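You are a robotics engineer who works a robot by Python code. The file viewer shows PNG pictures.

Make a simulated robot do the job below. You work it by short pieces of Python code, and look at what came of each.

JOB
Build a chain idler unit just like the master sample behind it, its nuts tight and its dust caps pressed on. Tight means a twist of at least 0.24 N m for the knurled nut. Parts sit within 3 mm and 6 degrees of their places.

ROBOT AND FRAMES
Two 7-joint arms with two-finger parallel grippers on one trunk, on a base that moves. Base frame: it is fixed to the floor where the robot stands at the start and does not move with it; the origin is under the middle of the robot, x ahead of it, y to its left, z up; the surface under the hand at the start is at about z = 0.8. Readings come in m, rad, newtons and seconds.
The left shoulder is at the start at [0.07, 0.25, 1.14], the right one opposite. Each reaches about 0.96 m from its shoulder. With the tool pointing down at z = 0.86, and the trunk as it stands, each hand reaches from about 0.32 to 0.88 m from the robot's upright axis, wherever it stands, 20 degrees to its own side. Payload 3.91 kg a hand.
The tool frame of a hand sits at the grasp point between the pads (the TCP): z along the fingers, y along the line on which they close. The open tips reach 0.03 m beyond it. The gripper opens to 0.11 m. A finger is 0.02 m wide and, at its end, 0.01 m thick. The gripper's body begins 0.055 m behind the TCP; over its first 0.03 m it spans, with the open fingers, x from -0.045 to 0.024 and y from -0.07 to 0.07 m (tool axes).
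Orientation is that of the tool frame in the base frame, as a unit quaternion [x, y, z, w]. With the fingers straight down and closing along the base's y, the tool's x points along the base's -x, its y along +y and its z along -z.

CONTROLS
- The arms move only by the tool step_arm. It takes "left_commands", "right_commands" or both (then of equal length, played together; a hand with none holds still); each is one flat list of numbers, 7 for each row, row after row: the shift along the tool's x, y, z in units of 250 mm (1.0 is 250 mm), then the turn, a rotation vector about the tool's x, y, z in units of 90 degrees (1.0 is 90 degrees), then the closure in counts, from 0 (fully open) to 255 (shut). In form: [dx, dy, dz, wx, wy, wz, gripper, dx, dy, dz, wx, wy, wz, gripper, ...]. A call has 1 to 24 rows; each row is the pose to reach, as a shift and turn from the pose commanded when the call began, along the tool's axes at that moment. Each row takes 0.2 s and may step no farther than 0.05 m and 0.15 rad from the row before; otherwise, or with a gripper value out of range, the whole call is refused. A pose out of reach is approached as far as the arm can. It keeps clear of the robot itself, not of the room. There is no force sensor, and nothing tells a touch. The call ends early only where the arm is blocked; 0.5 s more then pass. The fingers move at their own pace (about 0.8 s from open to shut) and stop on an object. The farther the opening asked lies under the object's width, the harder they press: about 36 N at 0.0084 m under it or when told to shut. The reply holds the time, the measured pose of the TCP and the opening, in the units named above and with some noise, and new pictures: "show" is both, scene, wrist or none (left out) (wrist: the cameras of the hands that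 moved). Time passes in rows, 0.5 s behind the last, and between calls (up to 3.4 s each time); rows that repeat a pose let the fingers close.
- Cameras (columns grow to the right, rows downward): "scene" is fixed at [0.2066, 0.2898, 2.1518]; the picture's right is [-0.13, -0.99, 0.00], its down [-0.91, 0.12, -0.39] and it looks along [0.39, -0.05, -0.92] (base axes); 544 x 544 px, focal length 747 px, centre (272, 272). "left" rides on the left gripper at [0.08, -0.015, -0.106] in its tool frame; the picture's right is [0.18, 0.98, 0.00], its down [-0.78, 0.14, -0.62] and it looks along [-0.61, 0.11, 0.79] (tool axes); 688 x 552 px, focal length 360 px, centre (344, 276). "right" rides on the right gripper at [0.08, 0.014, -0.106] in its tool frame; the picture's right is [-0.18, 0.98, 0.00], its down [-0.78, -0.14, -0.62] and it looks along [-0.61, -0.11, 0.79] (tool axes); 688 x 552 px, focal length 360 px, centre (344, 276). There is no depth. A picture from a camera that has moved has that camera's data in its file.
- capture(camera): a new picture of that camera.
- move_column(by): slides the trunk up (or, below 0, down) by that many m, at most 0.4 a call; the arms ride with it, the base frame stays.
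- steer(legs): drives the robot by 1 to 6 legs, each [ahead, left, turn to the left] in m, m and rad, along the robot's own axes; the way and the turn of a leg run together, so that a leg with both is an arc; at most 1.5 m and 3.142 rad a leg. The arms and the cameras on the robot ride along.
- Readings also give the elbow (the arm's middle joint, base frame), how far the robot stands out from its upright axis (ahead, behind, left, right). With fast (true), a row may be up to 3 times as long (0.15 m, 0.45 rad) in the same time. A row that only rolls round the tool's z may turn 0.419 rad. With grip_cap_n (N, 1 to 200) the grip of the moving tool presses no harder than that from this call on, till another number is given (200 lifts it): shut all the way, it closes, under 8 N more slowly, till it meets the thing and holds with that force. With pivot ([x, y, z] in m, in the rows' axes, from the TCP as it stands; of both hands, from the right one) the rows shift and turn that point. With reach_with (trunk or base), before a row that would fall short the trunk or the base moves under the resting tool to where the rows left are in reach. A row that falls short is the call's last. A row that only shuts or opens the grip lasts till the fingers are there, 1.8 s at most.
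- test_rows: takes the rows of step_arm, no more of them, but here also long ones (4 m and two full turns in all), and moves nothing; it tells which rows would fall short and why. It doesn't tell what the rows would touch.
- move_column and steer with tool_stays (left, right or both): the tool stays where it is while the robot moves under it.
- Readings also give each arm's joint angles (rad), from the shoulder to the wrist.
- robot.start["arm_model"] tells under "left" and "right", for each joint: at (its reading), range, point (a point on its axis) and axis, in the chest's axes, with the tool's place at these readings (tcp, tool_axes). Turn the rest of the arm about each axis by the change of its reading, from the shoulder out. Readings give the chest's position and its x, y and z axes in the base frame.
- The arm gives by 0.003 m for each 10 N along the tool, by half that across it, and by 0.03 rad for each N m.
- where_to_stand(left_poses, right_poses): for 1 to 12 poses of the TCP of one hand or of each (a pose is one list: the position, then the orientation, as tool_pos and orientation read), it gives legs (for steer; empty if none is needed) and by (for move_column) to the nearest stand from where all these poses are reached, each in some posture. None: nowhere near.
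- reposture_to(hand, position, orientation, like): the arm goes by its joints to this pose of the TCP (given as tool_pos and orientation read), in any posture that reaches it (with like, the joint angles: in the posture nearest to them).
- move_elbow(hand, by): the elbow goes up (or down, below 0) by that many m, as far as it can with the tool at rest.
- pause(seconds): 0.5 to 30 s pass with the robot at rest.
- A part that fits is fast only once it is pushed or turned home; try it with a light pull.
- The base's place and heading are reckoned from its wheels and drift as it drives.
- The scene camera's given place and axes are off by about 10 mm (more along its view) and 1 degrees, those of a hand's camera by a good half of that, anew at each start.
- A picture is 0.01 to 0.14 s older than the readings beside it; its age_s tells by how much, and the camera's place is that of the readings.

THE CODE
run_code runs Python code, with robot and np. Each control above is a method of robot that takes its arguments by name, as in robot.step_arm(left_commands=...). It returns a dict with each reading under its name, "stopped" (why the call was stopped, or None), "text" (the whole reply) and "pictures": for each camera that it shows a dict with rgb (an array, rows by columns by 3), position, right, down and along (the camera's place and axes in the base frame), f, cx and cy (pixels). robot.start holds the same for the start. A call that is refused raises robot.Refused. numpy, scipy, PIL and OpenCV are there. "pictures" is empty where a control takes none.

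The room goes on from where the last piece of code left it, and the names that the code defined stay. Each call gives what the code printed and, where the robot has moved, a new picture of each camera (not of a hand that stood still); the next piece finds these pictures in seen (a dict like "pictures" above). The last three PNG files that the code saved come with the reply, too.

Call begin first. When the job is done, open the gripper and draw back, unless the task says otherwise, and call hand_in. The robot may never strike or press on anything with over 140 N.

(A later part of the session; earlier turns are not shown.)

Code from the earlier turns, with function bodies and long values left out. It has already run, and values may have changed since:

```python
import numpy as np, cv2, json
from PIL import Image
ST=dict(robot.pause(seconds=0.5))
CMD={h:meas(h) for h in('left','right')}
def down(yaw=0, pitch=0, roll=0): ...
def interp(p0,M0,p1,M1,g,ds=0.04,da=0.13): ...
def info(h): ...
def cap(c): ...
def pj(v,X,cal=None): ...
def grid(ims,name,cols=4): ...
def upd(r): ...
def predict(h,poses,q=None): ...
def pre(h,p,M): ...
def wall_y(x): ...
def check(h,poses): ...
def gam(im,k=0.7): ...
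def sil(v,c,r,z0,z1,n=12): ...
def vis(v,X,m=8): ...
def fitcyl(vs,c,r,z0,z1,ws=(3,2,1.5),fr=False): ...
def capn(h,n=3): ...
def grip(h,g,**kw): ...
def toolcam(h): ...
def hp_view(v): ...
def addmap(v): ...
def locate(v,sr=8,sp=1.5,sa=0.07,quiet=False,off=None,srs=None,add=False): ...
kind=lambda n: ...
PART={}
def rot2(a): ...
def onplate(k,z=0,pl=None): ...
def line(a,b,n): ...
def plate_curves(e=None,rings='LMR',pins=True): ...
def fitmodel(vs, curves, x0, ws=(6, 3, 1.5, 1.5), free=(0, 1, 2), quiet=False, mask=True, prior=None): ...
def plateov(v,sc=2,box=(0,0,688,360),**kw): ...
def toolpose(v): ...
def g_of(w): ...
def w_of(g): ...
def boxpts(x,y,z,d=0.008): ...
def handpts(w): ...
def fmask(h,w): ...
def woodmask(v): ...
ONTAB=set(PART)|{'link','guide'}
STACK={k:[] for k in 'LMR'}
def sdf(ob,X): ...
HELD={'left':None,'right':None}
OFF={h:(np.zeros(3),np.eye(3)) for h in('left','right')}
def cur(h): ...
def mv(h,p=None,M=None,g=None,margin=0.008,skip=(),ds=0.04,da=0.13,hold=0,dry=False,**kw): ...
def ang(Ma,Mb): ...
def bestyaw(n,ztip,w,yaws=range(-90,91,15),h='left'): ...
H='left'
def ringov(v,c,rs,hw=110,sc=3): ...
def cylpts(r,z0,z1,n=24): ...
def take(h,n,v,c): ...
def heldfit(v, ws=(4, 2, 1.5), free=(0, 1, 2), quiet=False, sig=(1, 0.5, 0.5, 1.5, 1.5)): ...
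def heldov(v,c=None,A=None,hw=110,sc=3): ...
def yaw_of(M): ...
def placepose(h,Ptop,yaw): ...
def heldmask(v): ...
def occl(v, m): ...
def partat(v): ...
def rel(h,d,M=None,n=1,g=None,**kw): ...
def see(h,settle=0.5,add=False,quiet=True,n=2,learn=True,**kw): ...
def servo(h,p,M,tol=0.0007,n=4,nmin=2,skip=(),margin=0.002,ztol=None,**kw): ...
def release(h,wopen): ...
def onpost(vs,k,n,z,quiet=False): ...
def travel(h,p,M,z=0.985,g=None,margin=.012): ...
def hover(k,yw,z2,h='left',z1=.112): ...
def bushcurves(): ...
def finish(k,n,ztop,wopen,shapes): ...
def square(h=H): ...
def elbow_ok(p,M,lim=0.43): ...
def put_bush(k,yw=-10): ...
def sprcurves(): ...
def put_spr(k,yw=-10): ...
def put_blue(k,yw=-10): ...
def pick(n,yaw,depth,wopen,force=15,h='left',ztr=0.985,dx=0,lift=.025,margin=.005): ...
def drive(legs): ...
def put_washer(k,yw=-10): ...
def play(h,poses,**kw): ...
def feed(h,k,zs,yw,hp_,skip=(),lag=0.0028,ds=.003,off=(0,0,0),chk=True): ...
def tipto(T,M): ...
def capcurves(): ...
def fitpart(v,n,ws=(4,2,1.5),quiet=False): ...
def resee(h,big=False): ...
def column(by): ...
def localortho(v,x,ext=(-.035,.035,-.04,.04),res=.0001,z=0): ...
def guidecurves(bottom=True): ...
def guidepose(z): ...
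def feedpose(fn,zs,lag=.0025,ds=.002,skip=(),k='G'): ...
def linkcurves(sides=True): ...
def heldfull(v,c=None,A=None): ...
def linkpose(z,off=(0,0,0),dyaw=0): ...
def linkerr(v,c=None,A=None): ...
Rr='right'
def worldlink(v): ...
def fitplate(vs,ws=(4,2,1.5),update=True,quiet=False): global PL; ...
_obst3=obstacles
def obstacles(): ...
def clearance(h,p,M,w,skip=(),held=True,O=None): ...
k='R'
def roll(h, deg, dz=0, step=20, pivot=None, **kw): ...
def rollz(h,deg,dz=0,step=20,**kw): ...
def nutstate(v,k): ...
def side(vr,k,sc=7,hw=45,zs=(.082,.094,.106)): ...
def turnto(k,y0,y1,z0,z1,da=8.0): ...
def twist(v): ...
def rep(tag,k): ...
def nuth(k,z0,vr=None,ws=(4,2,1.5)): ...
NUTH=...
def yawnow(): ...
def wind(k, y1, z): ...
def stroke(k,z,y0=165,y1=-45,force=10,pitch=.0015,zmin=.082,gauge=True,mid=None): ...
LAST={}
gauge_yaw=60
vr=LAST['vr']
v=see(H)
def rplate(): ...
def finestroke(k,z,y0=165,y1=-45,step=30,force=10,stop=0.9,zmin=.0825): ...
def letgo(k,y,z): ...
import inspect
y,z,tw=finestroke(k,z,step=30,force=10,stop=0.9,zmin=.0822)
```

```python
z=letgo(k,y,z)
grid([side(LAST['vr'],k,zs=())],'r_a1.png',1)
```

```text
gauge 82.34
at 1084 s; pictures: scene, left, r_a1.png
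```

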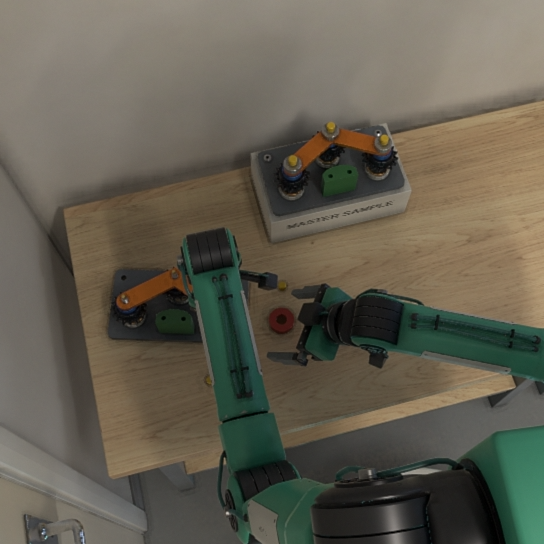

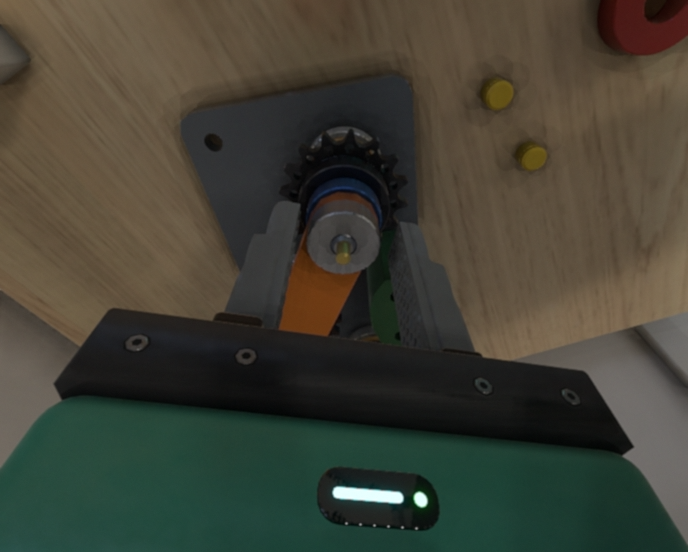

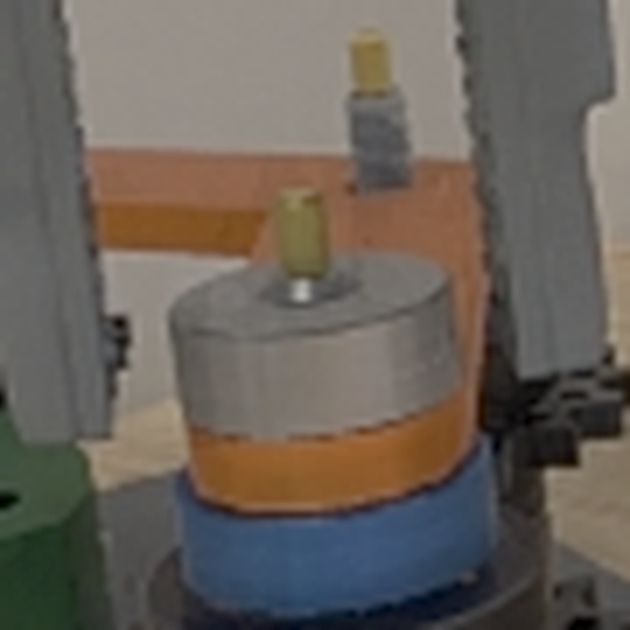

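```python
y,z,tw=finestroke(k,z+.0003,step=15,force=14,stop=0.7,zmin=.0824)
print(y,z)
```

```text
start twist -0.0 w 0.0316
yaw 150 twist 0.31 dev [-0.8  0.6 -0.1] w 0.0305 plate [-0.   0.1] -0.03
yaw 135 twist 0.29 dev [-0.6  1.   0.3] w 0.0315 plate [-0.   0.1] -0.01
yaw 120 twist -0.12 dev [0.1 0.2 0.6] w 0.0309 plate [0. 0.] -0.0
yaw 105 twist 0.1 dev [0.2 0.1 0.3] w 0.031 plate [-0.  0.] -0.01
yaw 90 twist 0.08 dev [ 0.   1.  -0.4] w 0.0309 plate [ 0. -0.] -0.0
yaw 75 twist 0.17 dev [ 0.1  0.5 -0.5] w 0.0313 plate [ 0. -0.] 0.01
yaw 60 twist -0.21 dev [-0.1 -0.2 -0.5] w 0.0311 plate [-0.   0.1] -0.02
yaw 45 twist 0.09 dev [-0.2 -0.1 -0.2] w 0.0313 plate [-0. -0.] -0.02
yaw 30 twist 0.2 dev [-0.8 -0.2 -0.1] w 0.0309 plate [-0.  0.] -0.01
yaw 15 twist 0.28 dev [-0.6  0.  -0. ] w 0.0314 plate [-0.  0.] -0.02
yaw 0 twist -0.16 dev [-1.2  0.2  0.2] w 0.0313 plate [-0.  0.] -0.03
yaw -15 twist 0.29 dev [-1.2  0.4  1.4] w 0.0313 plate [-0.  0.] -0.0
yaw -30 twist -0.13 dev [-1.3  0.9  1.5] w 0.0312 plate [-0.  0.] -0.02
yaw -45 twist 0.46 dev [-0.8  1.   1.2] w 0.0315 plate [-0.   0.1] -0.04
-45 0.0824
at 1109 s; pictures: scene, left
```

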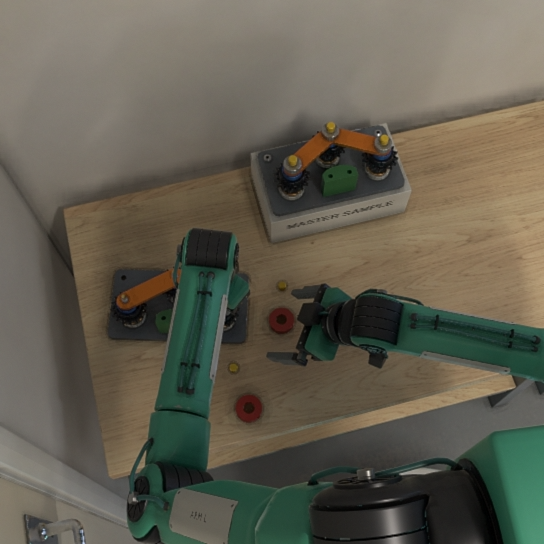

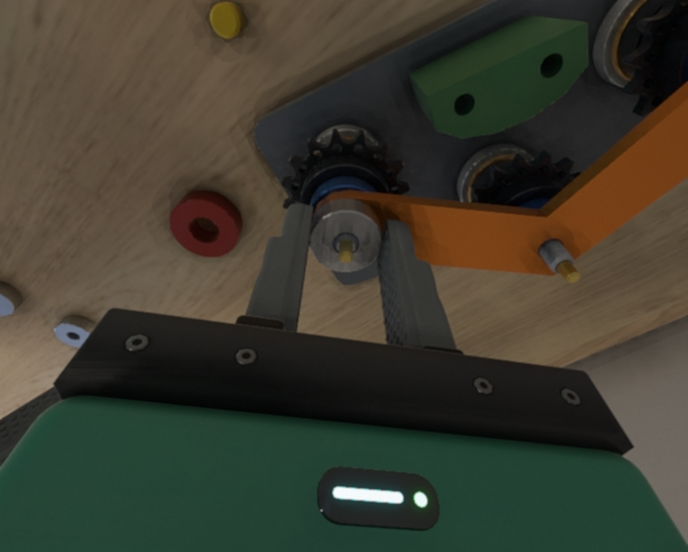

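```python
def face(v,k,z=.094,hw=.018,n=240):
    c=onplate(k,z);g=np.linspace(-hw,hw,n);X,Y=np.meshgrid(g,g)
    P=np.c_[c[0]-Y.ravel(),c[1]-X.ravel(),np.full(n*n,c[2])];uv=pj(v,P).astype(np.float32)
    return cv2.remap(v['rgb'].astype(np.float32),uv[:,0].reshape(n,n),uv[:,1].reshape(n,n),cv2.INTER_CUBIC)
def enh(F):
    g=F.mean(2);n=len(g);yy,xx=np.mgrid[:n,:n];r=np.hypot(xx-n/2,yy-n/2)/n*36;m=(r<14.5)&(r>7)
    a,b=np.percentile(g[m],[1,99]);o=np.clip((g-a)/(b-a)*200+25,0,255).astype(np.uint8);return np.dstack([o]*3)
v=see(H,learn=False,n=8);F0=face(v,k)
grip(H,g_of(.042));HELD[H]=None;v1=see(H,learn=False,n=8);F1=face(v1,k)
rollz(H,gauge_yaw-y,step=22);z,vr=nuth(k,.082);print(z);v2=see(H,n=8);F2=face(v2,k)
grid([cv2.resize(enh(F),None,fx=2,fy=2) for F in(F0,F1,F2)],'r_a2.png',3)
```

```text
0.08231848748275428
at 1114 s; pictures: scene, left, r_a2.png
```

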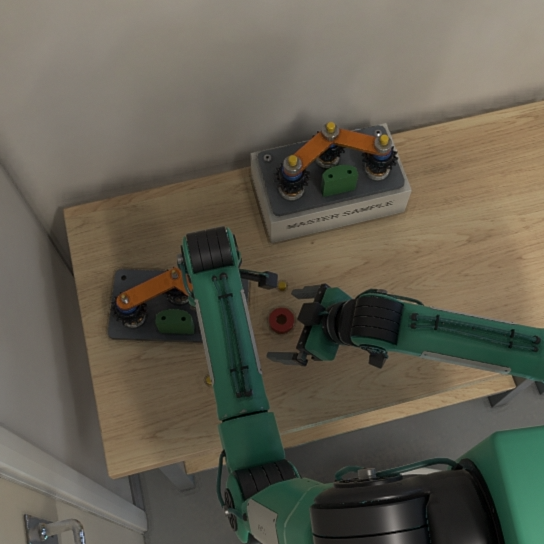

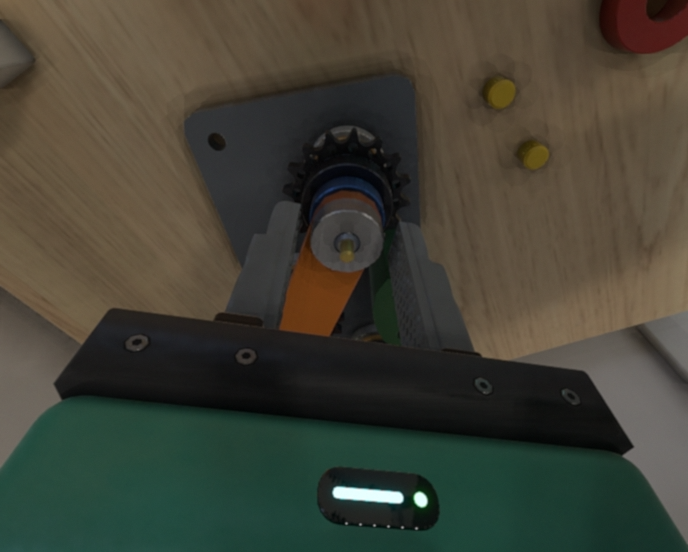

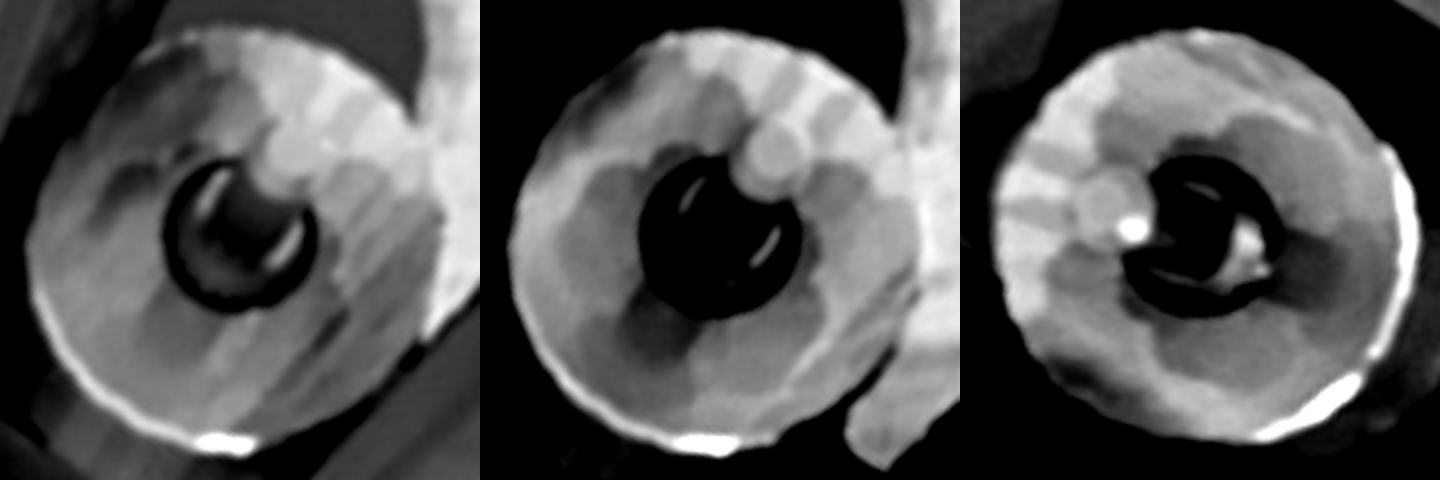

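```python
def tighten(k,y0,force,steps=(8,8,8),z=.0824):
    wind(k,y0,z);HELD[H]=dict(NUTH);pl0=rplate();t00=twist(see(H,learn=False));w=grip(H,255,grip_cap_n=force);y=y0
    v=see(H,learn=False);print('open',round(t00,2),'gripped',round(twist(v),2),'w',w)
    for s in steps:
        turnto(k,y,y-s,z,z,da=4);y-=s;q=ST[H+'_joints'][6] if H+'_joints' in ST else None
        a=twist(see(H,settle=0,learn=False,n=1));v=see(H,learn=False,n=1);b=twist(v);pl=rplate();dp=np.degrees(pl[2]-pl0[2])
        print('yaw',y,'twist now',round(a,2),'later',round(b,2),'dev',(v['dev'][0]*1000).round(1),'w',v['w'],'plate',((onplate(k,pl=pl)-onplate(k,pl=pl0))[:2]*1000).round(1),round(dp,2))
        if abs(dp)>1 or a>1.5: break
    grip(H,g_of(.042));HELD[H]=None;v=see(H,learn=False);c=twist(v)
    print('released',round(c,2),'spring-back deg',round(a-c,2),round(b-c,2),'-> N m',round(np.radians(a-c)/.03,2),round(np.radians(b-c)/.03,2));return y
print([x for x in ST.keys()])
y=tighten(k,100,25)
```

```text
['stopped', 'text', 't', 'left_tool_pos', 'left_orientation', 'left_grip_width', 'left_joint angles', 'left_elbow', 'right_tool_pos', 'right_orientation', 'right_grip_width', 'right_joint angles', 'right_elbow', 'trunk travel left (down, up)', 'robot x, y, heading', 'stands out', 'chest position', 'chest axes', 'pictures', "right joints allow a turn about the tool's z of", "left joints allow a turn about the tool's z of", 'left hand out of reach, approached as far as the arm can', 'extra']
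open 0.01 gripped 0.04 w 0.0312
yaw 92 twist now 0.22 later 0.19 dev [ 0.1  0.7 -0.9] w 0.031 plate [-0.2  0. ] -0.03
yaw 84 twist now 0.1 later 0.08 dev [ 0.  -1.1 -0.8] w 0.0307 plate [-0.2 -0. ] -0.03
yaw 76 twist now 0.31 later 0.25 dev [-0.1 -0.8 -0.7] w 0.0307 plate [-0.2 -0.1] -0.05
released -0.25 spring-back deg 0.56 0.5 -> N m 0.32 0.29
at 1128 s; pictures: scene, left
```

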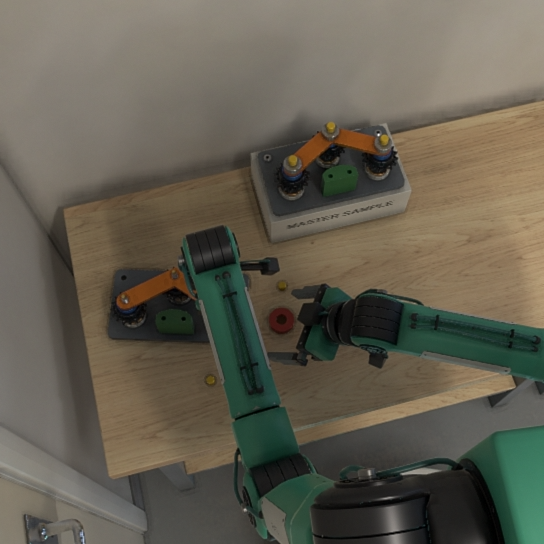

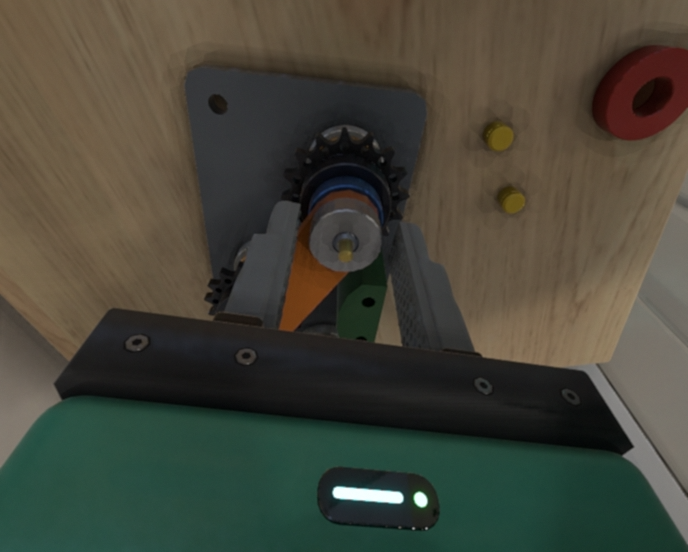

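```python
y=tighten(k,110,36,steps=(8,8,8,8,8))
y=tighten(k,110,36,steps=(8,8,8))
```

```text
open -0.08 gripped -0.1 w 0.0304
yaw 102 twist now 0.71 later 0.53 dev [ 0.2  0.  -0.4] w 0.0301 plate [-0. -0.] 0.02
yaw 94 twist now 0.81 later 0.72 dev [ 0.1 -0.1 -0.4] w 0.0301 plate [ 0.  -0.1] 0.04
yaw 86 twist now 0.99 later 0.81 dev [ 0.1  0.2 -0.4] w 0.0302 plate [ 0. -0.] 0.03
yaw 78 twist now 1.44 later 1.2 dev [ 0.1  0.3 -0.4] w 0.0302 plate [-0. -0.] 0.02
yaw 70 twist now 0.87 later 0.79 dev [ 0.1  0.5 -0.3] w 0.0311 plate [-0.  0.] 0.01
released 0.28 spring-back deg 0.59 0.51 -> N m 0.35 0.3
open 0.01 gripped 0.02 w 0.0303
yaw 102 twist now 0.78 later 0.62 dev [ 0.1 -0.1 -0.5] w 0.0308 plate [0.  0.1] -0.01
yaw 94 twist now 0.64 later 0.38 dev [-0.  -0.4 -0.3] w 0.031 plate [0.  0.1] 0.02
yaw 86 twist now 0.48 later 0.43 dev [ 0.  -0.5 -0.1] w 0.0305 plate [0.  0.1] -0.01
released -0.08 spring-back deg 0.57 0.51 -> N m 0.33 0.3
at 1155 s; pictures: scene, left
```

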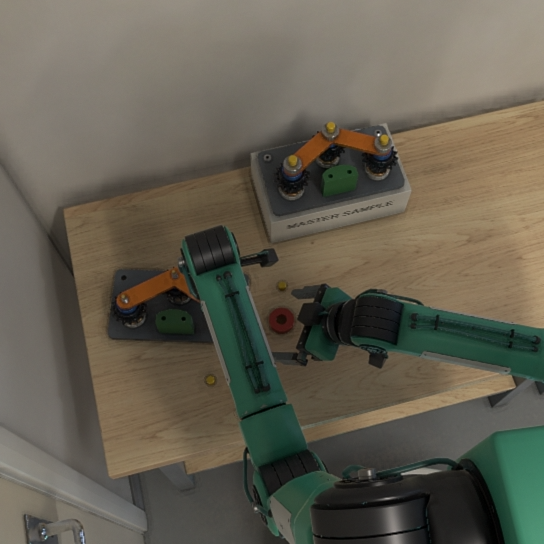

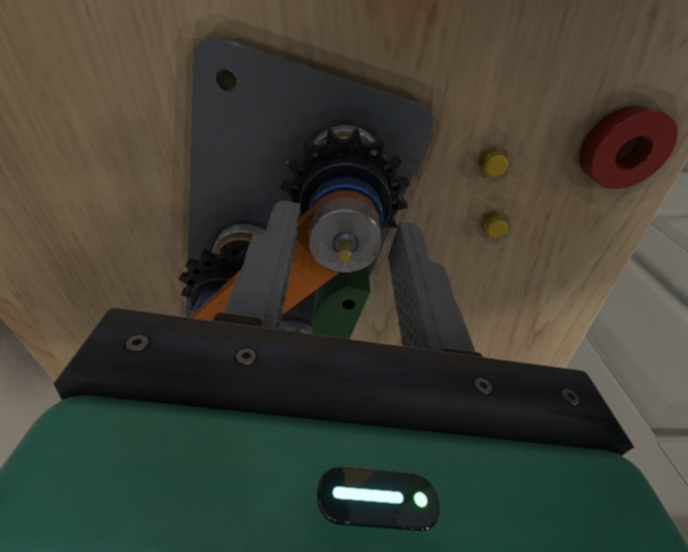

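```python
rollz(H,gauge_yaw-y,step=22);z,vr=nuth(k,.082);print('R gauge',z)
print(STACK,ONTAB,{n:PART[n] for n in ONTAB},NUTH.keys(),NUTH['c'])
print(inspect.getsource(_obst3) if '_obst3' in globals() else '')
OBS=cur(Rr);print(OBS);info(Rr);info(H)
mv(H,cur(H)[0]+[0,0,.045],skip=('f:st','f:post'),margin=.001,ds=.015)
v=see(H);print(v['tp'][0])
```

```text
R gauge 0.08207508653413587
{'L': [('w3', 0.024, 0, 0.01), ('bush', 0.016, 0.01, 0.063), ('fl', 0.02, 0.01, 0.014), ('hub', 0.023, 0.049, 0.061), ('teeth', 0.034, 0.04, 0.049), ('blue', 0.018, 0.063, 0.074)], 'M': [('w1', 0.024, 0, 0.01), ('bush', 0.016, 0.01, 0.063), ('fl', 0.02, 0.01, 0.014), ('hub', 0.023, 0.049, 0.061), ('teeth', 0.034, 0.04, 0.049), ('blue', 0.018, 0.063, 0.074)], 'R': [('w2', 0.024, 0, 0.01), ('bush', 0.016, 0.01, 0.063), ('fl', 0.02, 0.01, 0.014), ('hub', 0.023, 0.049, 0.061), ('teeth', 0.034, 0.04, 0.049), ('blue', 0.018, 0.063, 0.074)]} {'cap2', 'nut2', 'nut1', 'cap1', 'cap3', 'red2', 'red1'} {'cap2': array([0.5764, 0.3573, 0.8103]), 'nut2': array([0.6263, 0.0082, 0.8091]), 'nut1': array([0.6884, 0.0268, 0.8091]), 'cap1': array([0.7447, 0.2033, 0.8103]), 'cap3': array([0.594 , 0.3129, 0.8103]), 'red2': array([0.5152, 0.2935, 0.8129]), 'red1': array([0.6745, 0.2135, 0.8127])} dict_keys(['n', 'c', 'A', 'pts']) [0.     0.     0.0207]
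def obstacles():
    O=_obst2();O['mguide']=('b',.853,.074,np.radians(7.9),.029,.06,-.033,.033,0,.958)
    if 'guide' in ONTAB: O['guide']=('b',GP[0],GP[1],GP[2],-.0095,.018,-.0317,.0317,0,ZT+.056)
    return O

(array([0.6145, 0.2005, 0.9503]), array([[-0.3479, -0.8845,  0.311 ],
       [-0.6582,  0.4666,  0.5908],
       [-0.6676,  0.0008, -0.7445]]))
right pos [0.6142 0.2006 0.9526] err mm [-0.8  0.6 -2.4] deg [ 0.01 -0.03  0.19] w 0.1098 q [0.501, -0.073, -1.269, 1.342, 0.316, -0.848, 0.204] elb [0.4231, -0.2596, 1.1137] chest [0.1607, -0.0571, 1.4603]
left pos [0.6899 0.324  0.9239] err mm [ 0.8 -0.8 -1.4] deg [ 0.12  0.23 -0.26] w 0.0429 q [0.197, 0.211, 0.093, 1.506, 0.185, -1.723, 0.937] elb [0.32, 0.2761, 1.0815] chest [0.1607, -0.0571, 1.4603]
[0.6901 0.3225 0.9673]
at 1157 s; pictures: scene, left
```

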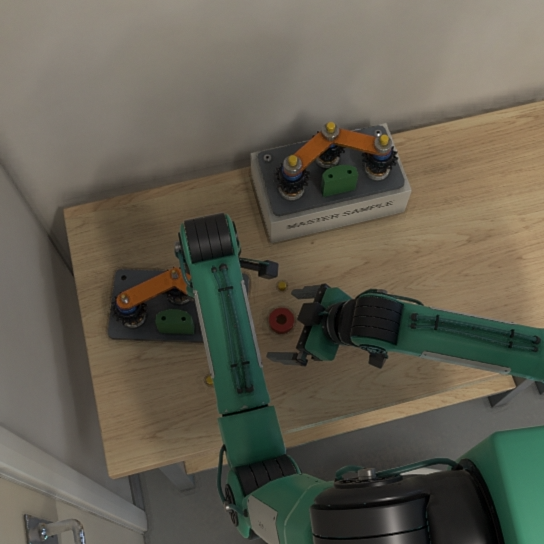

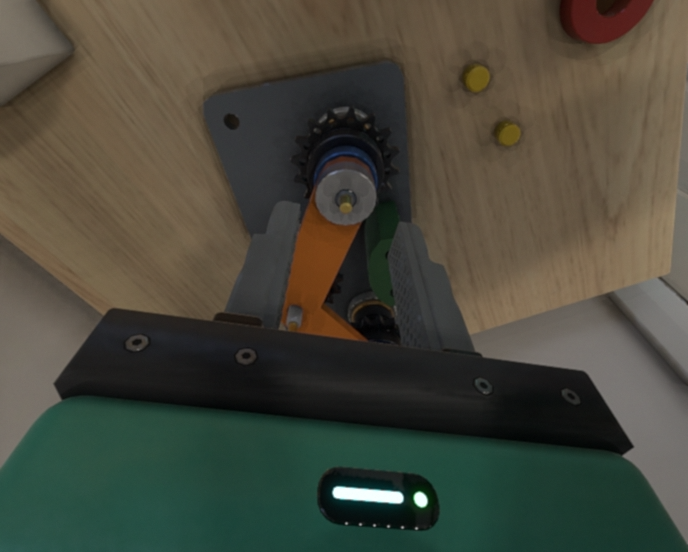

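```python
STACK['R'].append(('nut',.016,.082,.094))
mv(Rr,[.58,.10,1.0],margin=.01)
mv(Rr,[.52,-.22,1.02],down(25,20),margin=.01);info(Rr)
for kk in 'ML':
    HELD[H]=dict(NUTH)
    for yw in (180,165,120,60,0,-20,-45):
        p,M=placepose(H,onplate(kk,.082+.0118),yw)
        p0,M0=CMD[H];poses=interp(p0,M0,p-OFF[H][0],OFF[H][1].T@M,0,.03,.1);o=predict(H,poses)
        print(kk,yw,check(H,poses),o[-1][0].round(2),np.round(o[-1][2],3),clearance(H,p,M,.042,skip=('h:','f:st'+kk,'f:post'+kk))[:2])
    HELD[H]=None
```

```text
right pos [ 0.5215 -0.219   1.0229] err mm [ 1.   1.5 -1.8] deg [-0.01 -0.07  0.29] w 0.1098 q [0.166, 0.768, -0.927, 2.3, 0.356, -1.435, 0.686] elb [0.2877, -0.5762, 1.1696] chest [0.1602, -0.0599, 1.4599]
M 180 True [ 0.53 -0.    0.64  1.17 -0.3  -1.6   2.56] [0.439 0.203 1.123] [(0.0025, 'f:stlinkL'), (0.0025, 'f:stlinkR')]
M 165 True [ 0.5   0.03  0.57  1.17 -0.24 -1.62  2.34] [0.432 0.215 1.119] [(0.0025, 'f:stlinkL'), (0.0025, 'f:stlinkR')]
M 120 True [ 0.45  0.14  0.38  1.17 -0.04 -1.64  1.69] [0.412 0.255 1.113] [(0.0025, 'f:stlinkR'), (0.0041, 'f:stlinkL')]
M 60 True [ 0.4   0.3   0.12  1.17  0.23 -1.62  0.82] [0.392 0.313 1.118] [(0.0025, 'f:stlinkL'), (0.0039, 'f:stlinkR')]
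M 0 True [ 0.4   0.46 -0.13  1.17  0.47 -1.56 -0.07] [0.384 0.365 1.138] [(0.0025, 'f:stlinkL'), (0.0025, 'f:stlinkR')]
M -20 True [ 0.41  0.5  -0.21  1.17  0.54 -1.54 -0.38] [0.383 0.381 1.146] [(0.0025, 'f:stlinkL'), (0.0025, 'f:stlinkR')]
M -45 True [ 0.43  0.56 -0.3   1.17  0.63 -1.5  -0.76] [0.383 0.398 1.158] [(0.0025, 'f:stlinkL'), (0.0025, 'f:stlinkR')]
L 180 True [ 0.51  0.13  0.72  1.13 -0.23 -1.6   2.44] [0.431 0.257 1.124] [(0.0025, 'f:stlinkL'), (0.0346, 'f:guide')]
L 165 True [ 0.49  0.16  0.65  1.13 -0.17 -1.61  2.22] [0.422 0.268 1.121] [(0.0025, 'f:stlinkL'), (0.0354, 'f:guide')]
L 120 True [ 0.42  0.27  0.46  1.13  0.04 -1.62  1.57] [0.397 0.306 1.118] [(0.0041, 'f:stlinkL'), (0.0378, 'f:guide')]
L 60 True [ 0.36  0.42  0.21  1.13  0.31 -1.59  0.69] [0.371 0.358 1.128] [(0.0025, 'f:stlinkL'), (0.0481, 'f:stlinkR')]
L 0 True [ 0.35  0.57 -0.03  1.13  0.55 -1.52 -0.21] [0.358 0.406 1.151] [(0.0025, 'f:stlinkL'), (0.0346, 'f:guide')]
L -20 True [ 0.35  0.61 -0.11  1.13  0.62 -1.5  -0.52] [0.355 0.42  1.16 ] [(0.0025, 'f:stlinkL'), (0.0352, 'f:guide')]
L -45 True [ 0.36  0.67 -0.21  1.13  0.7  -1.46 -0.91] [0.354 0.435 1.172] [(0.0025, 'f:stlinkL'), (0.0354, 'f:guide')]
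at 1160 s; pictures: scene, right
```

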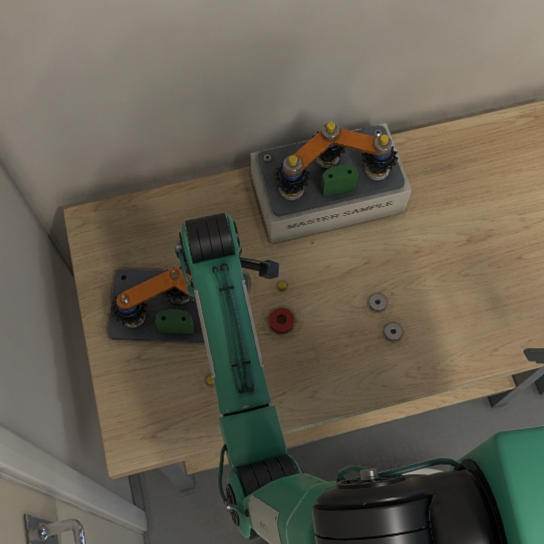

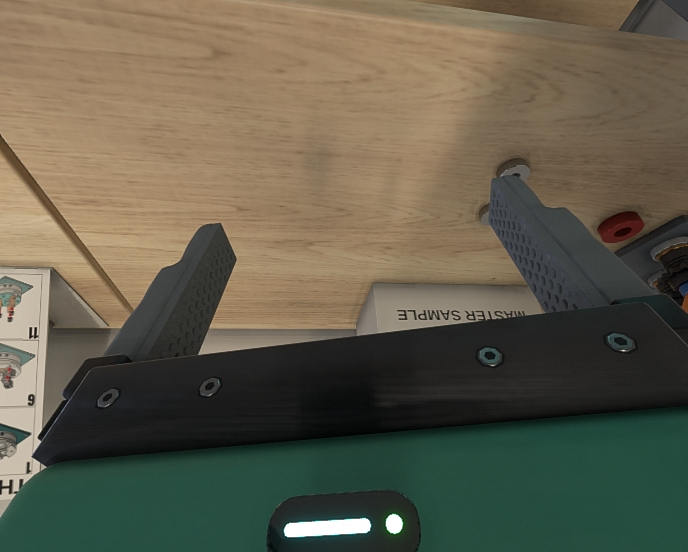

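```python
mv(Rr,[.52,-.28,1.06],down(-25,35),margin=.01);upd(robot.pause(seconds=.5));v=capn(Rr,3)
Image.fromarray(v['rgb'][::-1,::-1]).resize((1376,1104),Image.LANCZOS).save('sheet1.png');info(Rr)
```

```text
right pos [ 0.5207 -0.2799  1.0641] err mm [ 0.2  0.6 -0.6] deg [-0.03 -0.34  0.16] w 0.1098 q [-0.047, 0.648, -0.777, 2.403, -0.199, -1.744, 1.328] elb [0.2272, -0.5413, 1.1348] chest [0.1589, -0.0596, 1.4603]
at 1163 s; pictures: scene, right, sheet1.png
```

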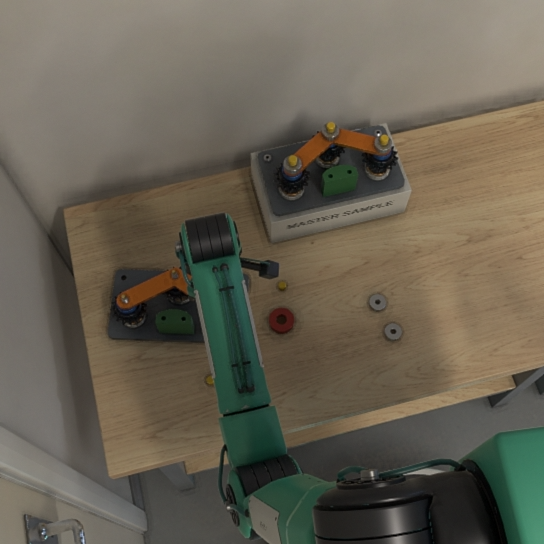

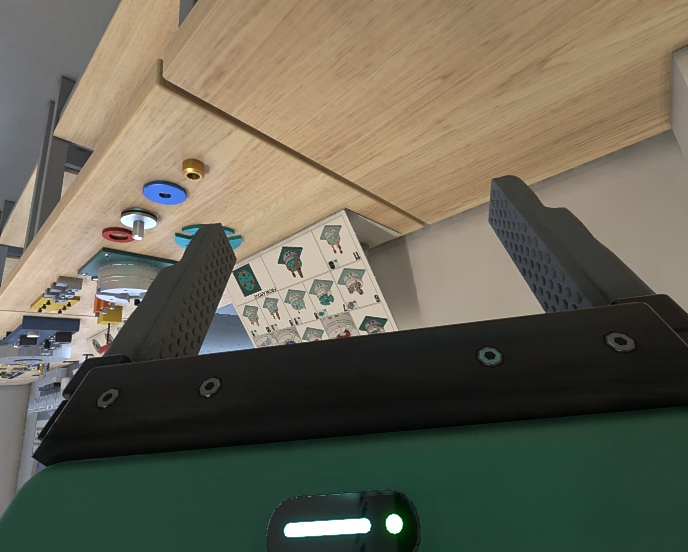

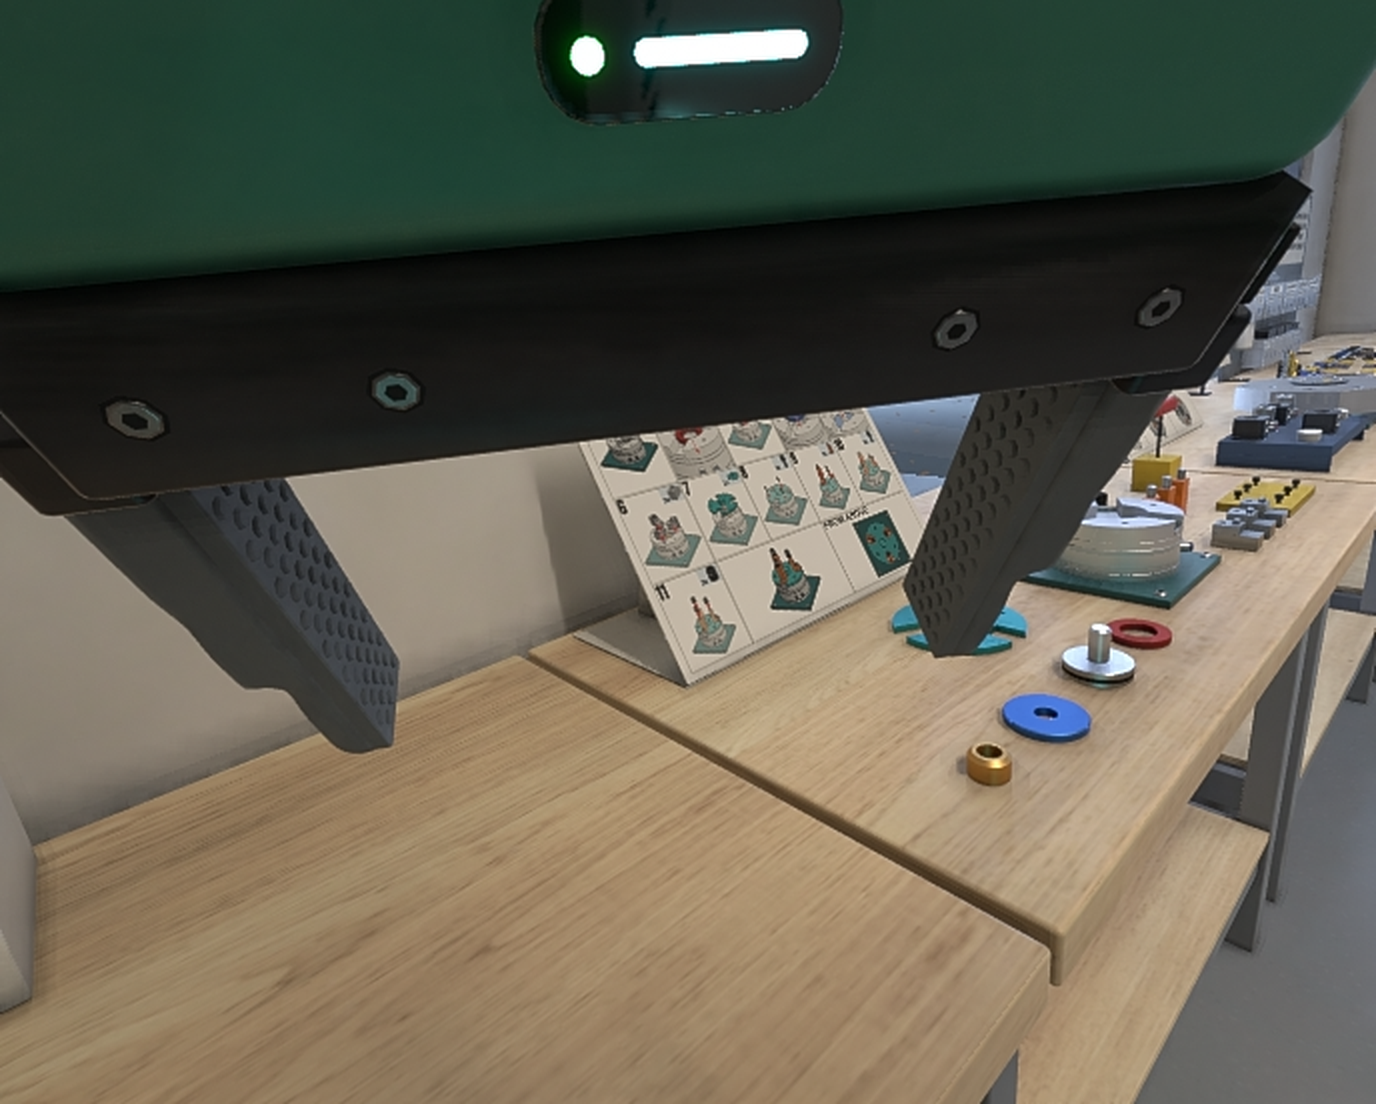

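```python
mv(Rr,[.52,-.26,1.04],down(25,20),margin=.01)
mv(H,[.66,.25,.99],down(30),margin=.008)
ims=pick('nut1',10,.0092,.05,force=10,ztr=.96);square();grid(ims,'n1_a.png',2)
```

```text
clear [(0.0409, 'f:nut2'), (0.1175, 'b:plinth'), (0.1189, 'f:red1')]
fit [0.6882 0.0267] 0.0 0.80909 moved mm [-0.11 -0.05] deg 0.0 px 0.17 {0: (41, -0.1), 1: (36, 0.0)}
servo 5 err mm [-0.03 -0.31  0.03] deg [0.02 0.15 0.05]
fit [0.6881 0.0264] 0.0 0.80909 moved mm [-0.16 -0.31] deg 0.0 px 0.11 {0: (24, -0.2), 1: (35, -0.1)}
w 0.0311 0.0311 in tool [-0.04  0.05 21.04] tilt [0.05 0.21]
held shift mm [ 0.   -0.03  0.  ] tilt [0. 0. 0.] n [23, 36] res 0.21 c [-0.04  0.02 21.04]
left pos [0.6888 0.0263 0.8613] err mm [ 1.4 -1.5  0.5] deg [ 0.21  0.14 -0.18] w 0.0308 q [0.281, 0.01, -0.48, 1.302, 0.134, -1.55, 0.625] elb [0.3536, 0.1887, 1.0801] chest [0.1595, -0.0604, 1.4597]
at 1186 s; pictures: scene, right, left, n1_a.png
```

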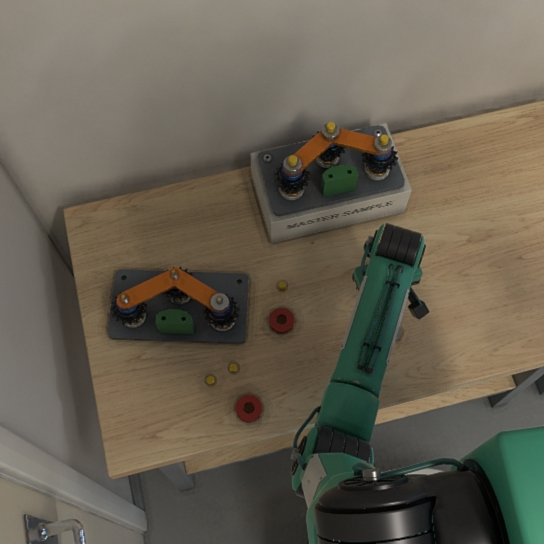

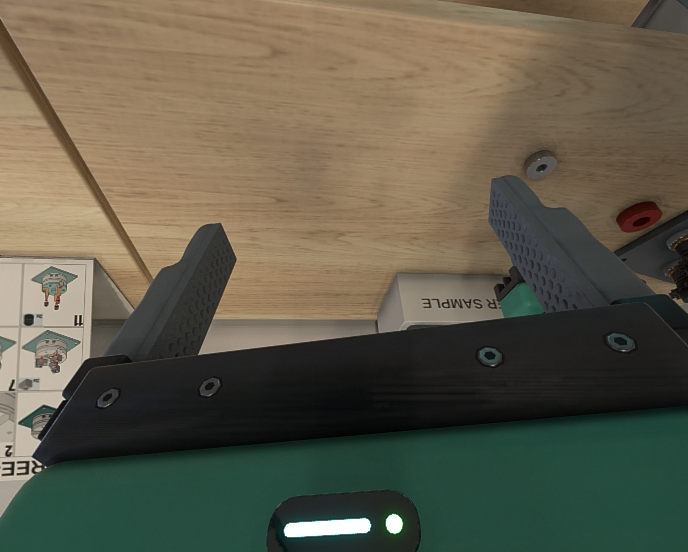

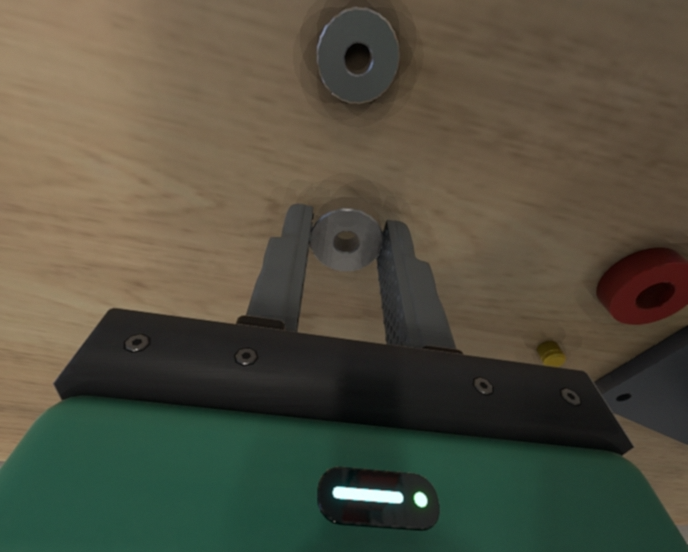

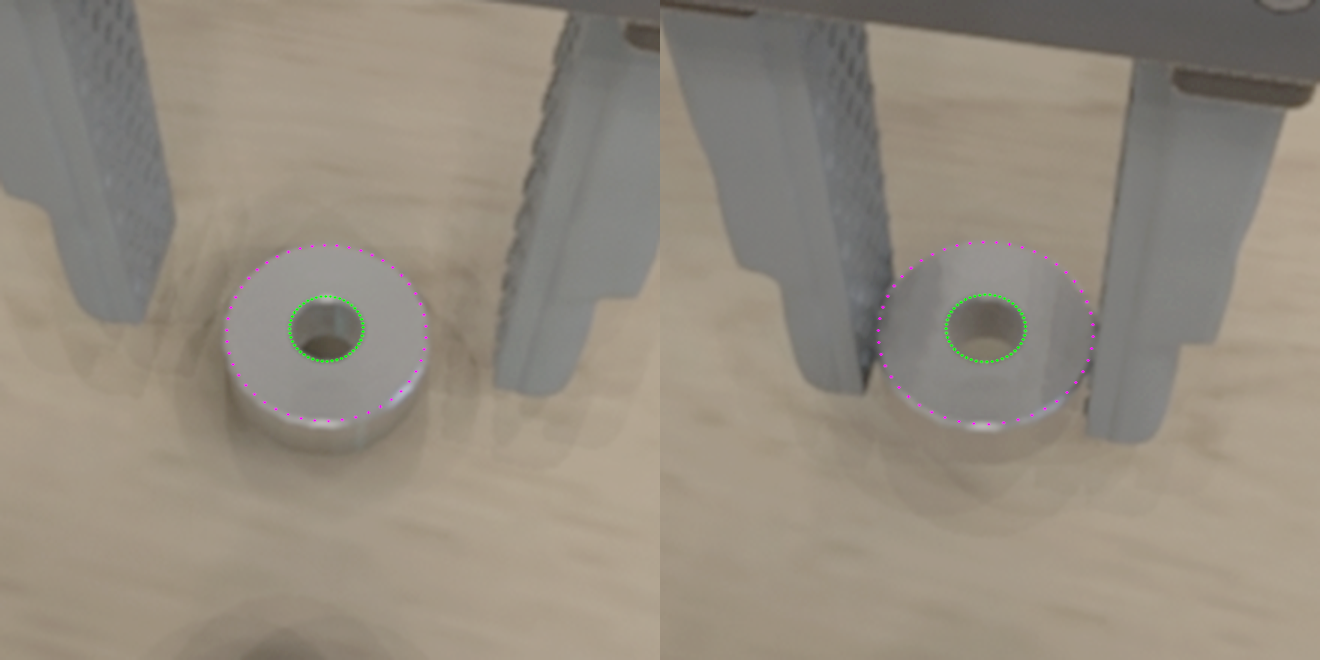

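```python
k='M'
mv(H,np.r_[cur(H)[0][:2],.99],skip=('table',),margin=.004,ds=.025)
mv(H,[.70,.30,.99],down(60),ds=.03,da=.1)
p,M=placepose(H,onplate(k,.135+.0118),150);mv(H,p,M,ds=.03,da=.1);v=see(H);fitplate([v]);heldfit(v)
mv(Rr,[.58,.10,1.0],down(62,42),margin=.01);mv(Rr,[.665,.245,.965],down(58,42),margin=.01);vr=see(Rr);info(Rr);OBSM=cur(Rr)
p,M=placepose(H,onplate(k,.112+.0118),150);v=servo(H,p,M,ds=.008,tol=.001);fitplate([v]);heldfit(v)
print('part at',((partat(v)-onplate(k))*1000).round(2));vr=see(Rr,settle=0)
grid([side(vr,k,zs=(.082,.112))],'n1_b.png',1)
```

```text
fit [0.7799 0.3948] -9.35 0.8092 moved mm [-0.05 -0.01] deg -0.17 px 0.21 {2: (20, -0.0), 3: (21, -0.0), 4: (24, -0.2), 5: (24, -0.5)}
held shift mm [-0.1   0.07  0.1 ] tilt [0. 0. 0.] n [22, 36] res 0.19 c [-0.14  0.12 21.14]
right pos [0.6661 0.2488 0.9684] err mm [ 0.6  4.3 -1.3] deg [-0.08  0.12  0.27] w 0.1098 q [0.632, -0.213, -1.299, 1.11, 0.347, -0.796, 0.304] elb [0.4605, -0.2038, 1.1515] chest [0.1612, -0.0575, 1.4601]
servo 2 err mm [ 0.2   0.42 -0.1 ] deg [0.02 0.19 0.07]
fit [0.78   0.3949] -9.28 0.8092 moved mm [0.12 0.04] deg 0.07 px 0.23 {2: (20, 0.1), 3: (21, 0.0), 4: (24, -0.2), 5: (24, -0.5)}
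held shift mm [ 0.18 -0.04 -0.45] tilt [0. 0. 0.] n [23, 37] res 0.28 c [ 0.14  0.01 20.58]
part at [  0.01   0.42 123.7 ]
at 1202 s; pictures: scene, right, left, n1_b.png
```

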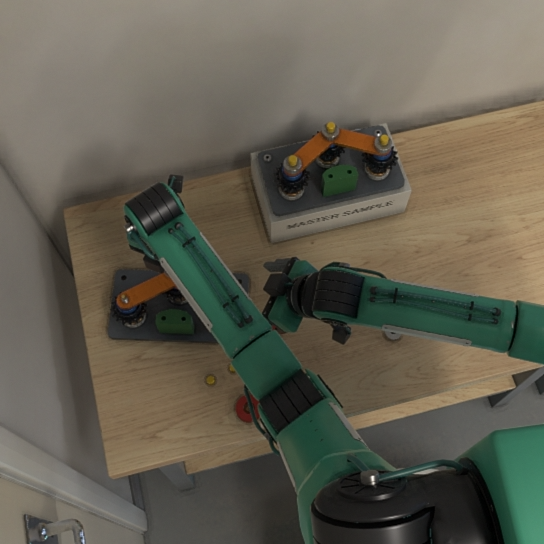

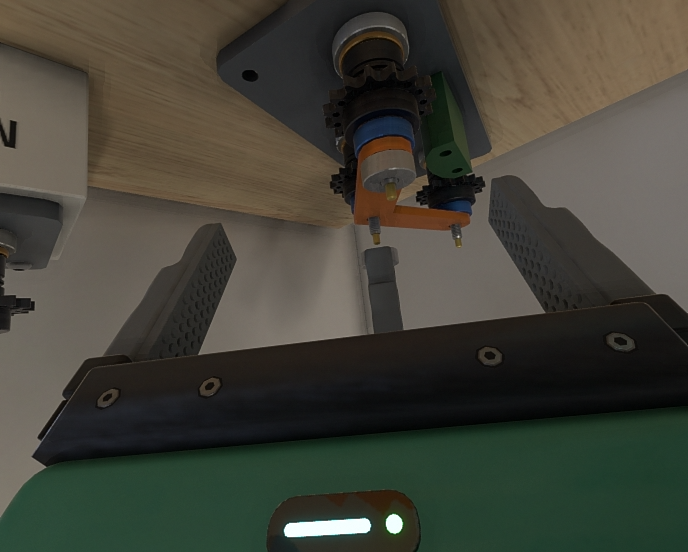

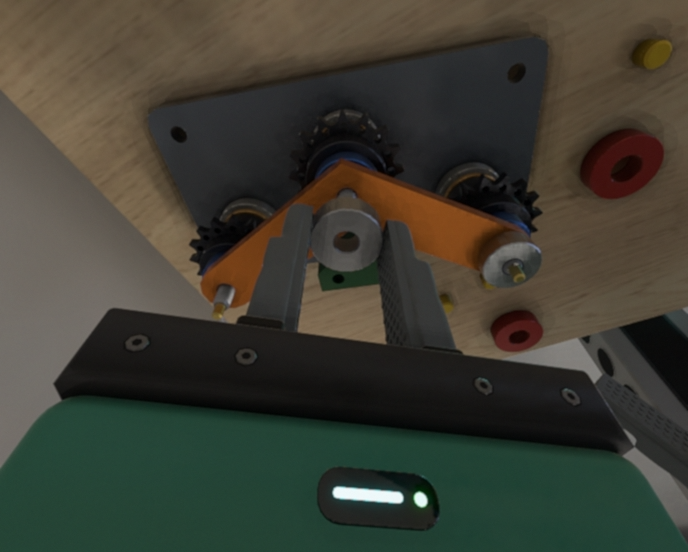

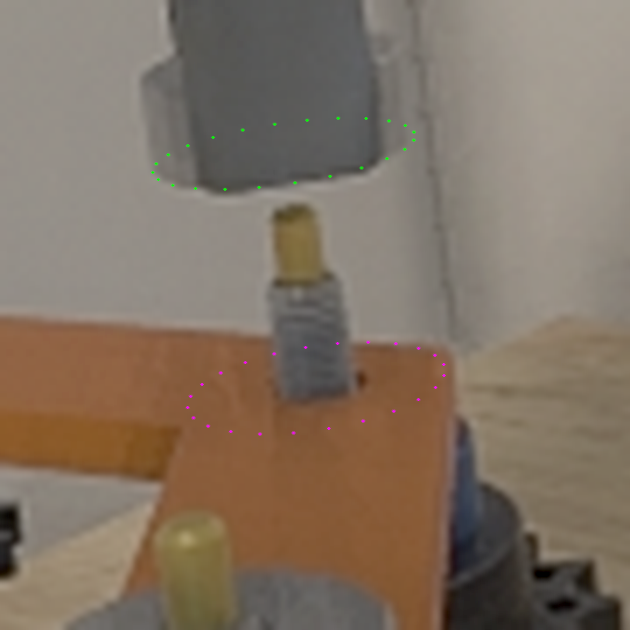

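```python
p,M=placepose(H,onplate(k,.0985+.0118),150);v=servo(H,p,M,ds=.004,tol=.0005,n=6,skip=('h:post',))
print('part at',((partat(v)-onplate(k))*1000).round(2))
for z in (.0955,.0935,.0915,.0895,.0885):
    p,M=placepose(H,onplate(k,z+.0118),150);mv(H,p,M,ds=.002,skip=('h:','f:st'),margin=.001);v,zz=rep('z %.1f'%(z*1000),k)
    if zz-z>.0013: break
vr=see(Rr,settle=0);grid([side(vr,k,zs=(.082,.090))],'n1_c.png',1)
```

```text
servo 3 err mm [-0.    0.27  0.1 ] deg [0.02 0.18 0.06]
part at [ -0.07   0.27 110.4 ]
z 95.5 dev [-1.1 -0.3  0.3] [-0.11 -0.26  0.06] nut [-1.  -0.3 95.9] slip [ 0.   0.  -0.1] w 0.0308 plate [ 0.2 -0.1] 0.05
z 93.5 dev [-0.8 -0.1  0.2] [-0.11 -0.27  0.06] nut [-0.7 -0.2 93.8] slip [ 0.   0.  -0.1] w 0.0308 plate [ 0.2 -0. ] 0.07
z 91.5 dev [-0.9  0.   0.2] [-0.1  -0.26  0.06] nut [-0.8  0.  91.7] slip [ 0. -0. -0.] w 0.0308 plate [ 0.1 -0.1] 0.06
z 89.5 dev [-0.3  0.1  0.4] [-0.09 -0.19  0.05] nut [-0.2  0.2 89.6] slip [ 0.  -0.1  0.3] w 0.0307 plate [ 0.1 -0.1] -0.04
z 88.5 dev [-0.3  0.1  1.4] [-0.12 -0.22  0.04] nut [-0.2  0.1 89.6] slip [ 0.  -0.1  0.3] w 0.0307 plate [-0.  -0.1] -0.13
at 1211 s; pictures: scene, left, n1_c.png
```

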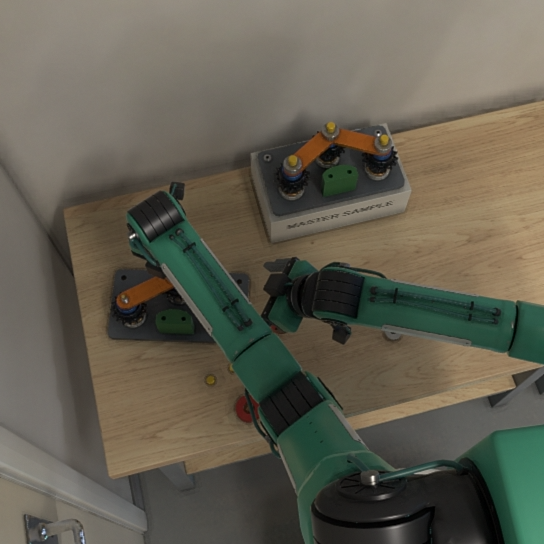

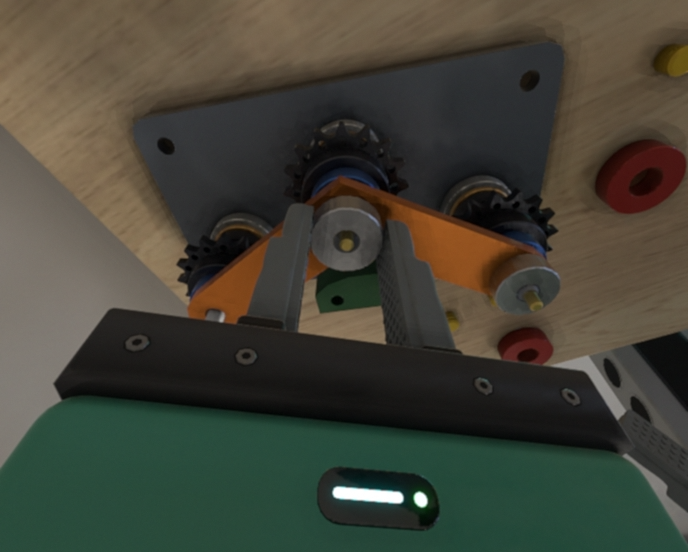

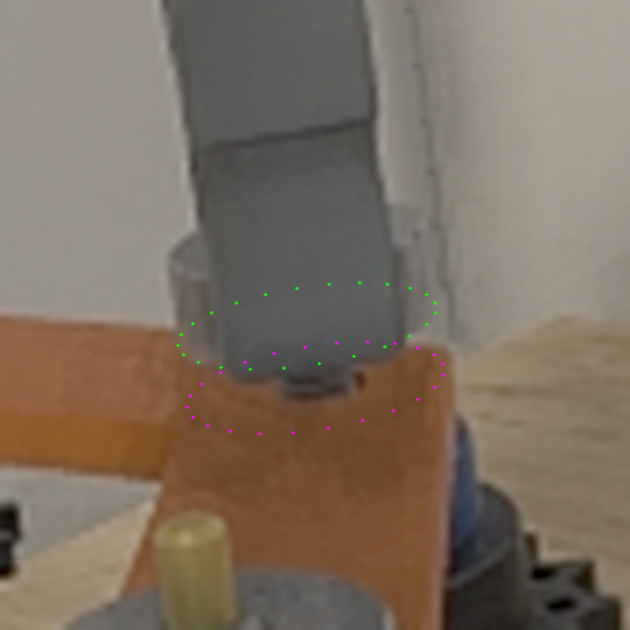

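```python
def roomcheck(k):
    Hd=HELD[H];HELD[H]=dict(NUTH);o=[]
    for yw in range(165,-50,-15):
        p,M=placepose(H,onplate(k,.082+.0118),yw);o.append(clearance(H,p,M,.042,skip=('h:','f:st'+k,'f:post'+k,'f:stlink'))[0])
    HELD[H]=Hd;return min(o)
rc=roomcheck(k);print(rc);assert rc[0]>.012
for a,b,z0,z1 in ((150,90,.0885,.0882),(90,30,.0882,.088),(30,-30,.088,.0877)):
    turnto(k,a,b,z0,z1);v,zz=rep('yaw %d'%b,k)
grip(H,g_of(.042));HELD[H]=None;gauge_yaw=55;rollz(H,gauge_yaw+30,step=22);z,vr=nuth(k,zz);print(z)
grid([side(vr,k,zs=(z,))],'n1_d.png',1)
```

```text
(0.0348, 'f:guide')
yaw 90 dev [-0. -0.  1.] [ 0.04 -0.2  -0.05] nut [-0.1  0.  89.1] slip [0.  0.1 0.1] w 0.0307 plate [ 0.3 -0.3] 0.07
yaw 30 dev [-0.1 -0.   0.9] [-0.14 -0.56 -0.42] nut [ 0.1 -0.1 88.8] slip [0.  0.  0.1] w 0.0307 plate [ 0.2 -0.1] -0.18
yaw -30 dev [-0.2  0.2  0.6] [-0.13 -0.35 -0.55] nut [-0.   0.1 88.9] slip [ 0.   0.  -0.5] w 0.0307 plate [-0.2  0.1] -0.15
0.08867167191225434
at 1221 s; pictures: scene, left, n1_d.png
```

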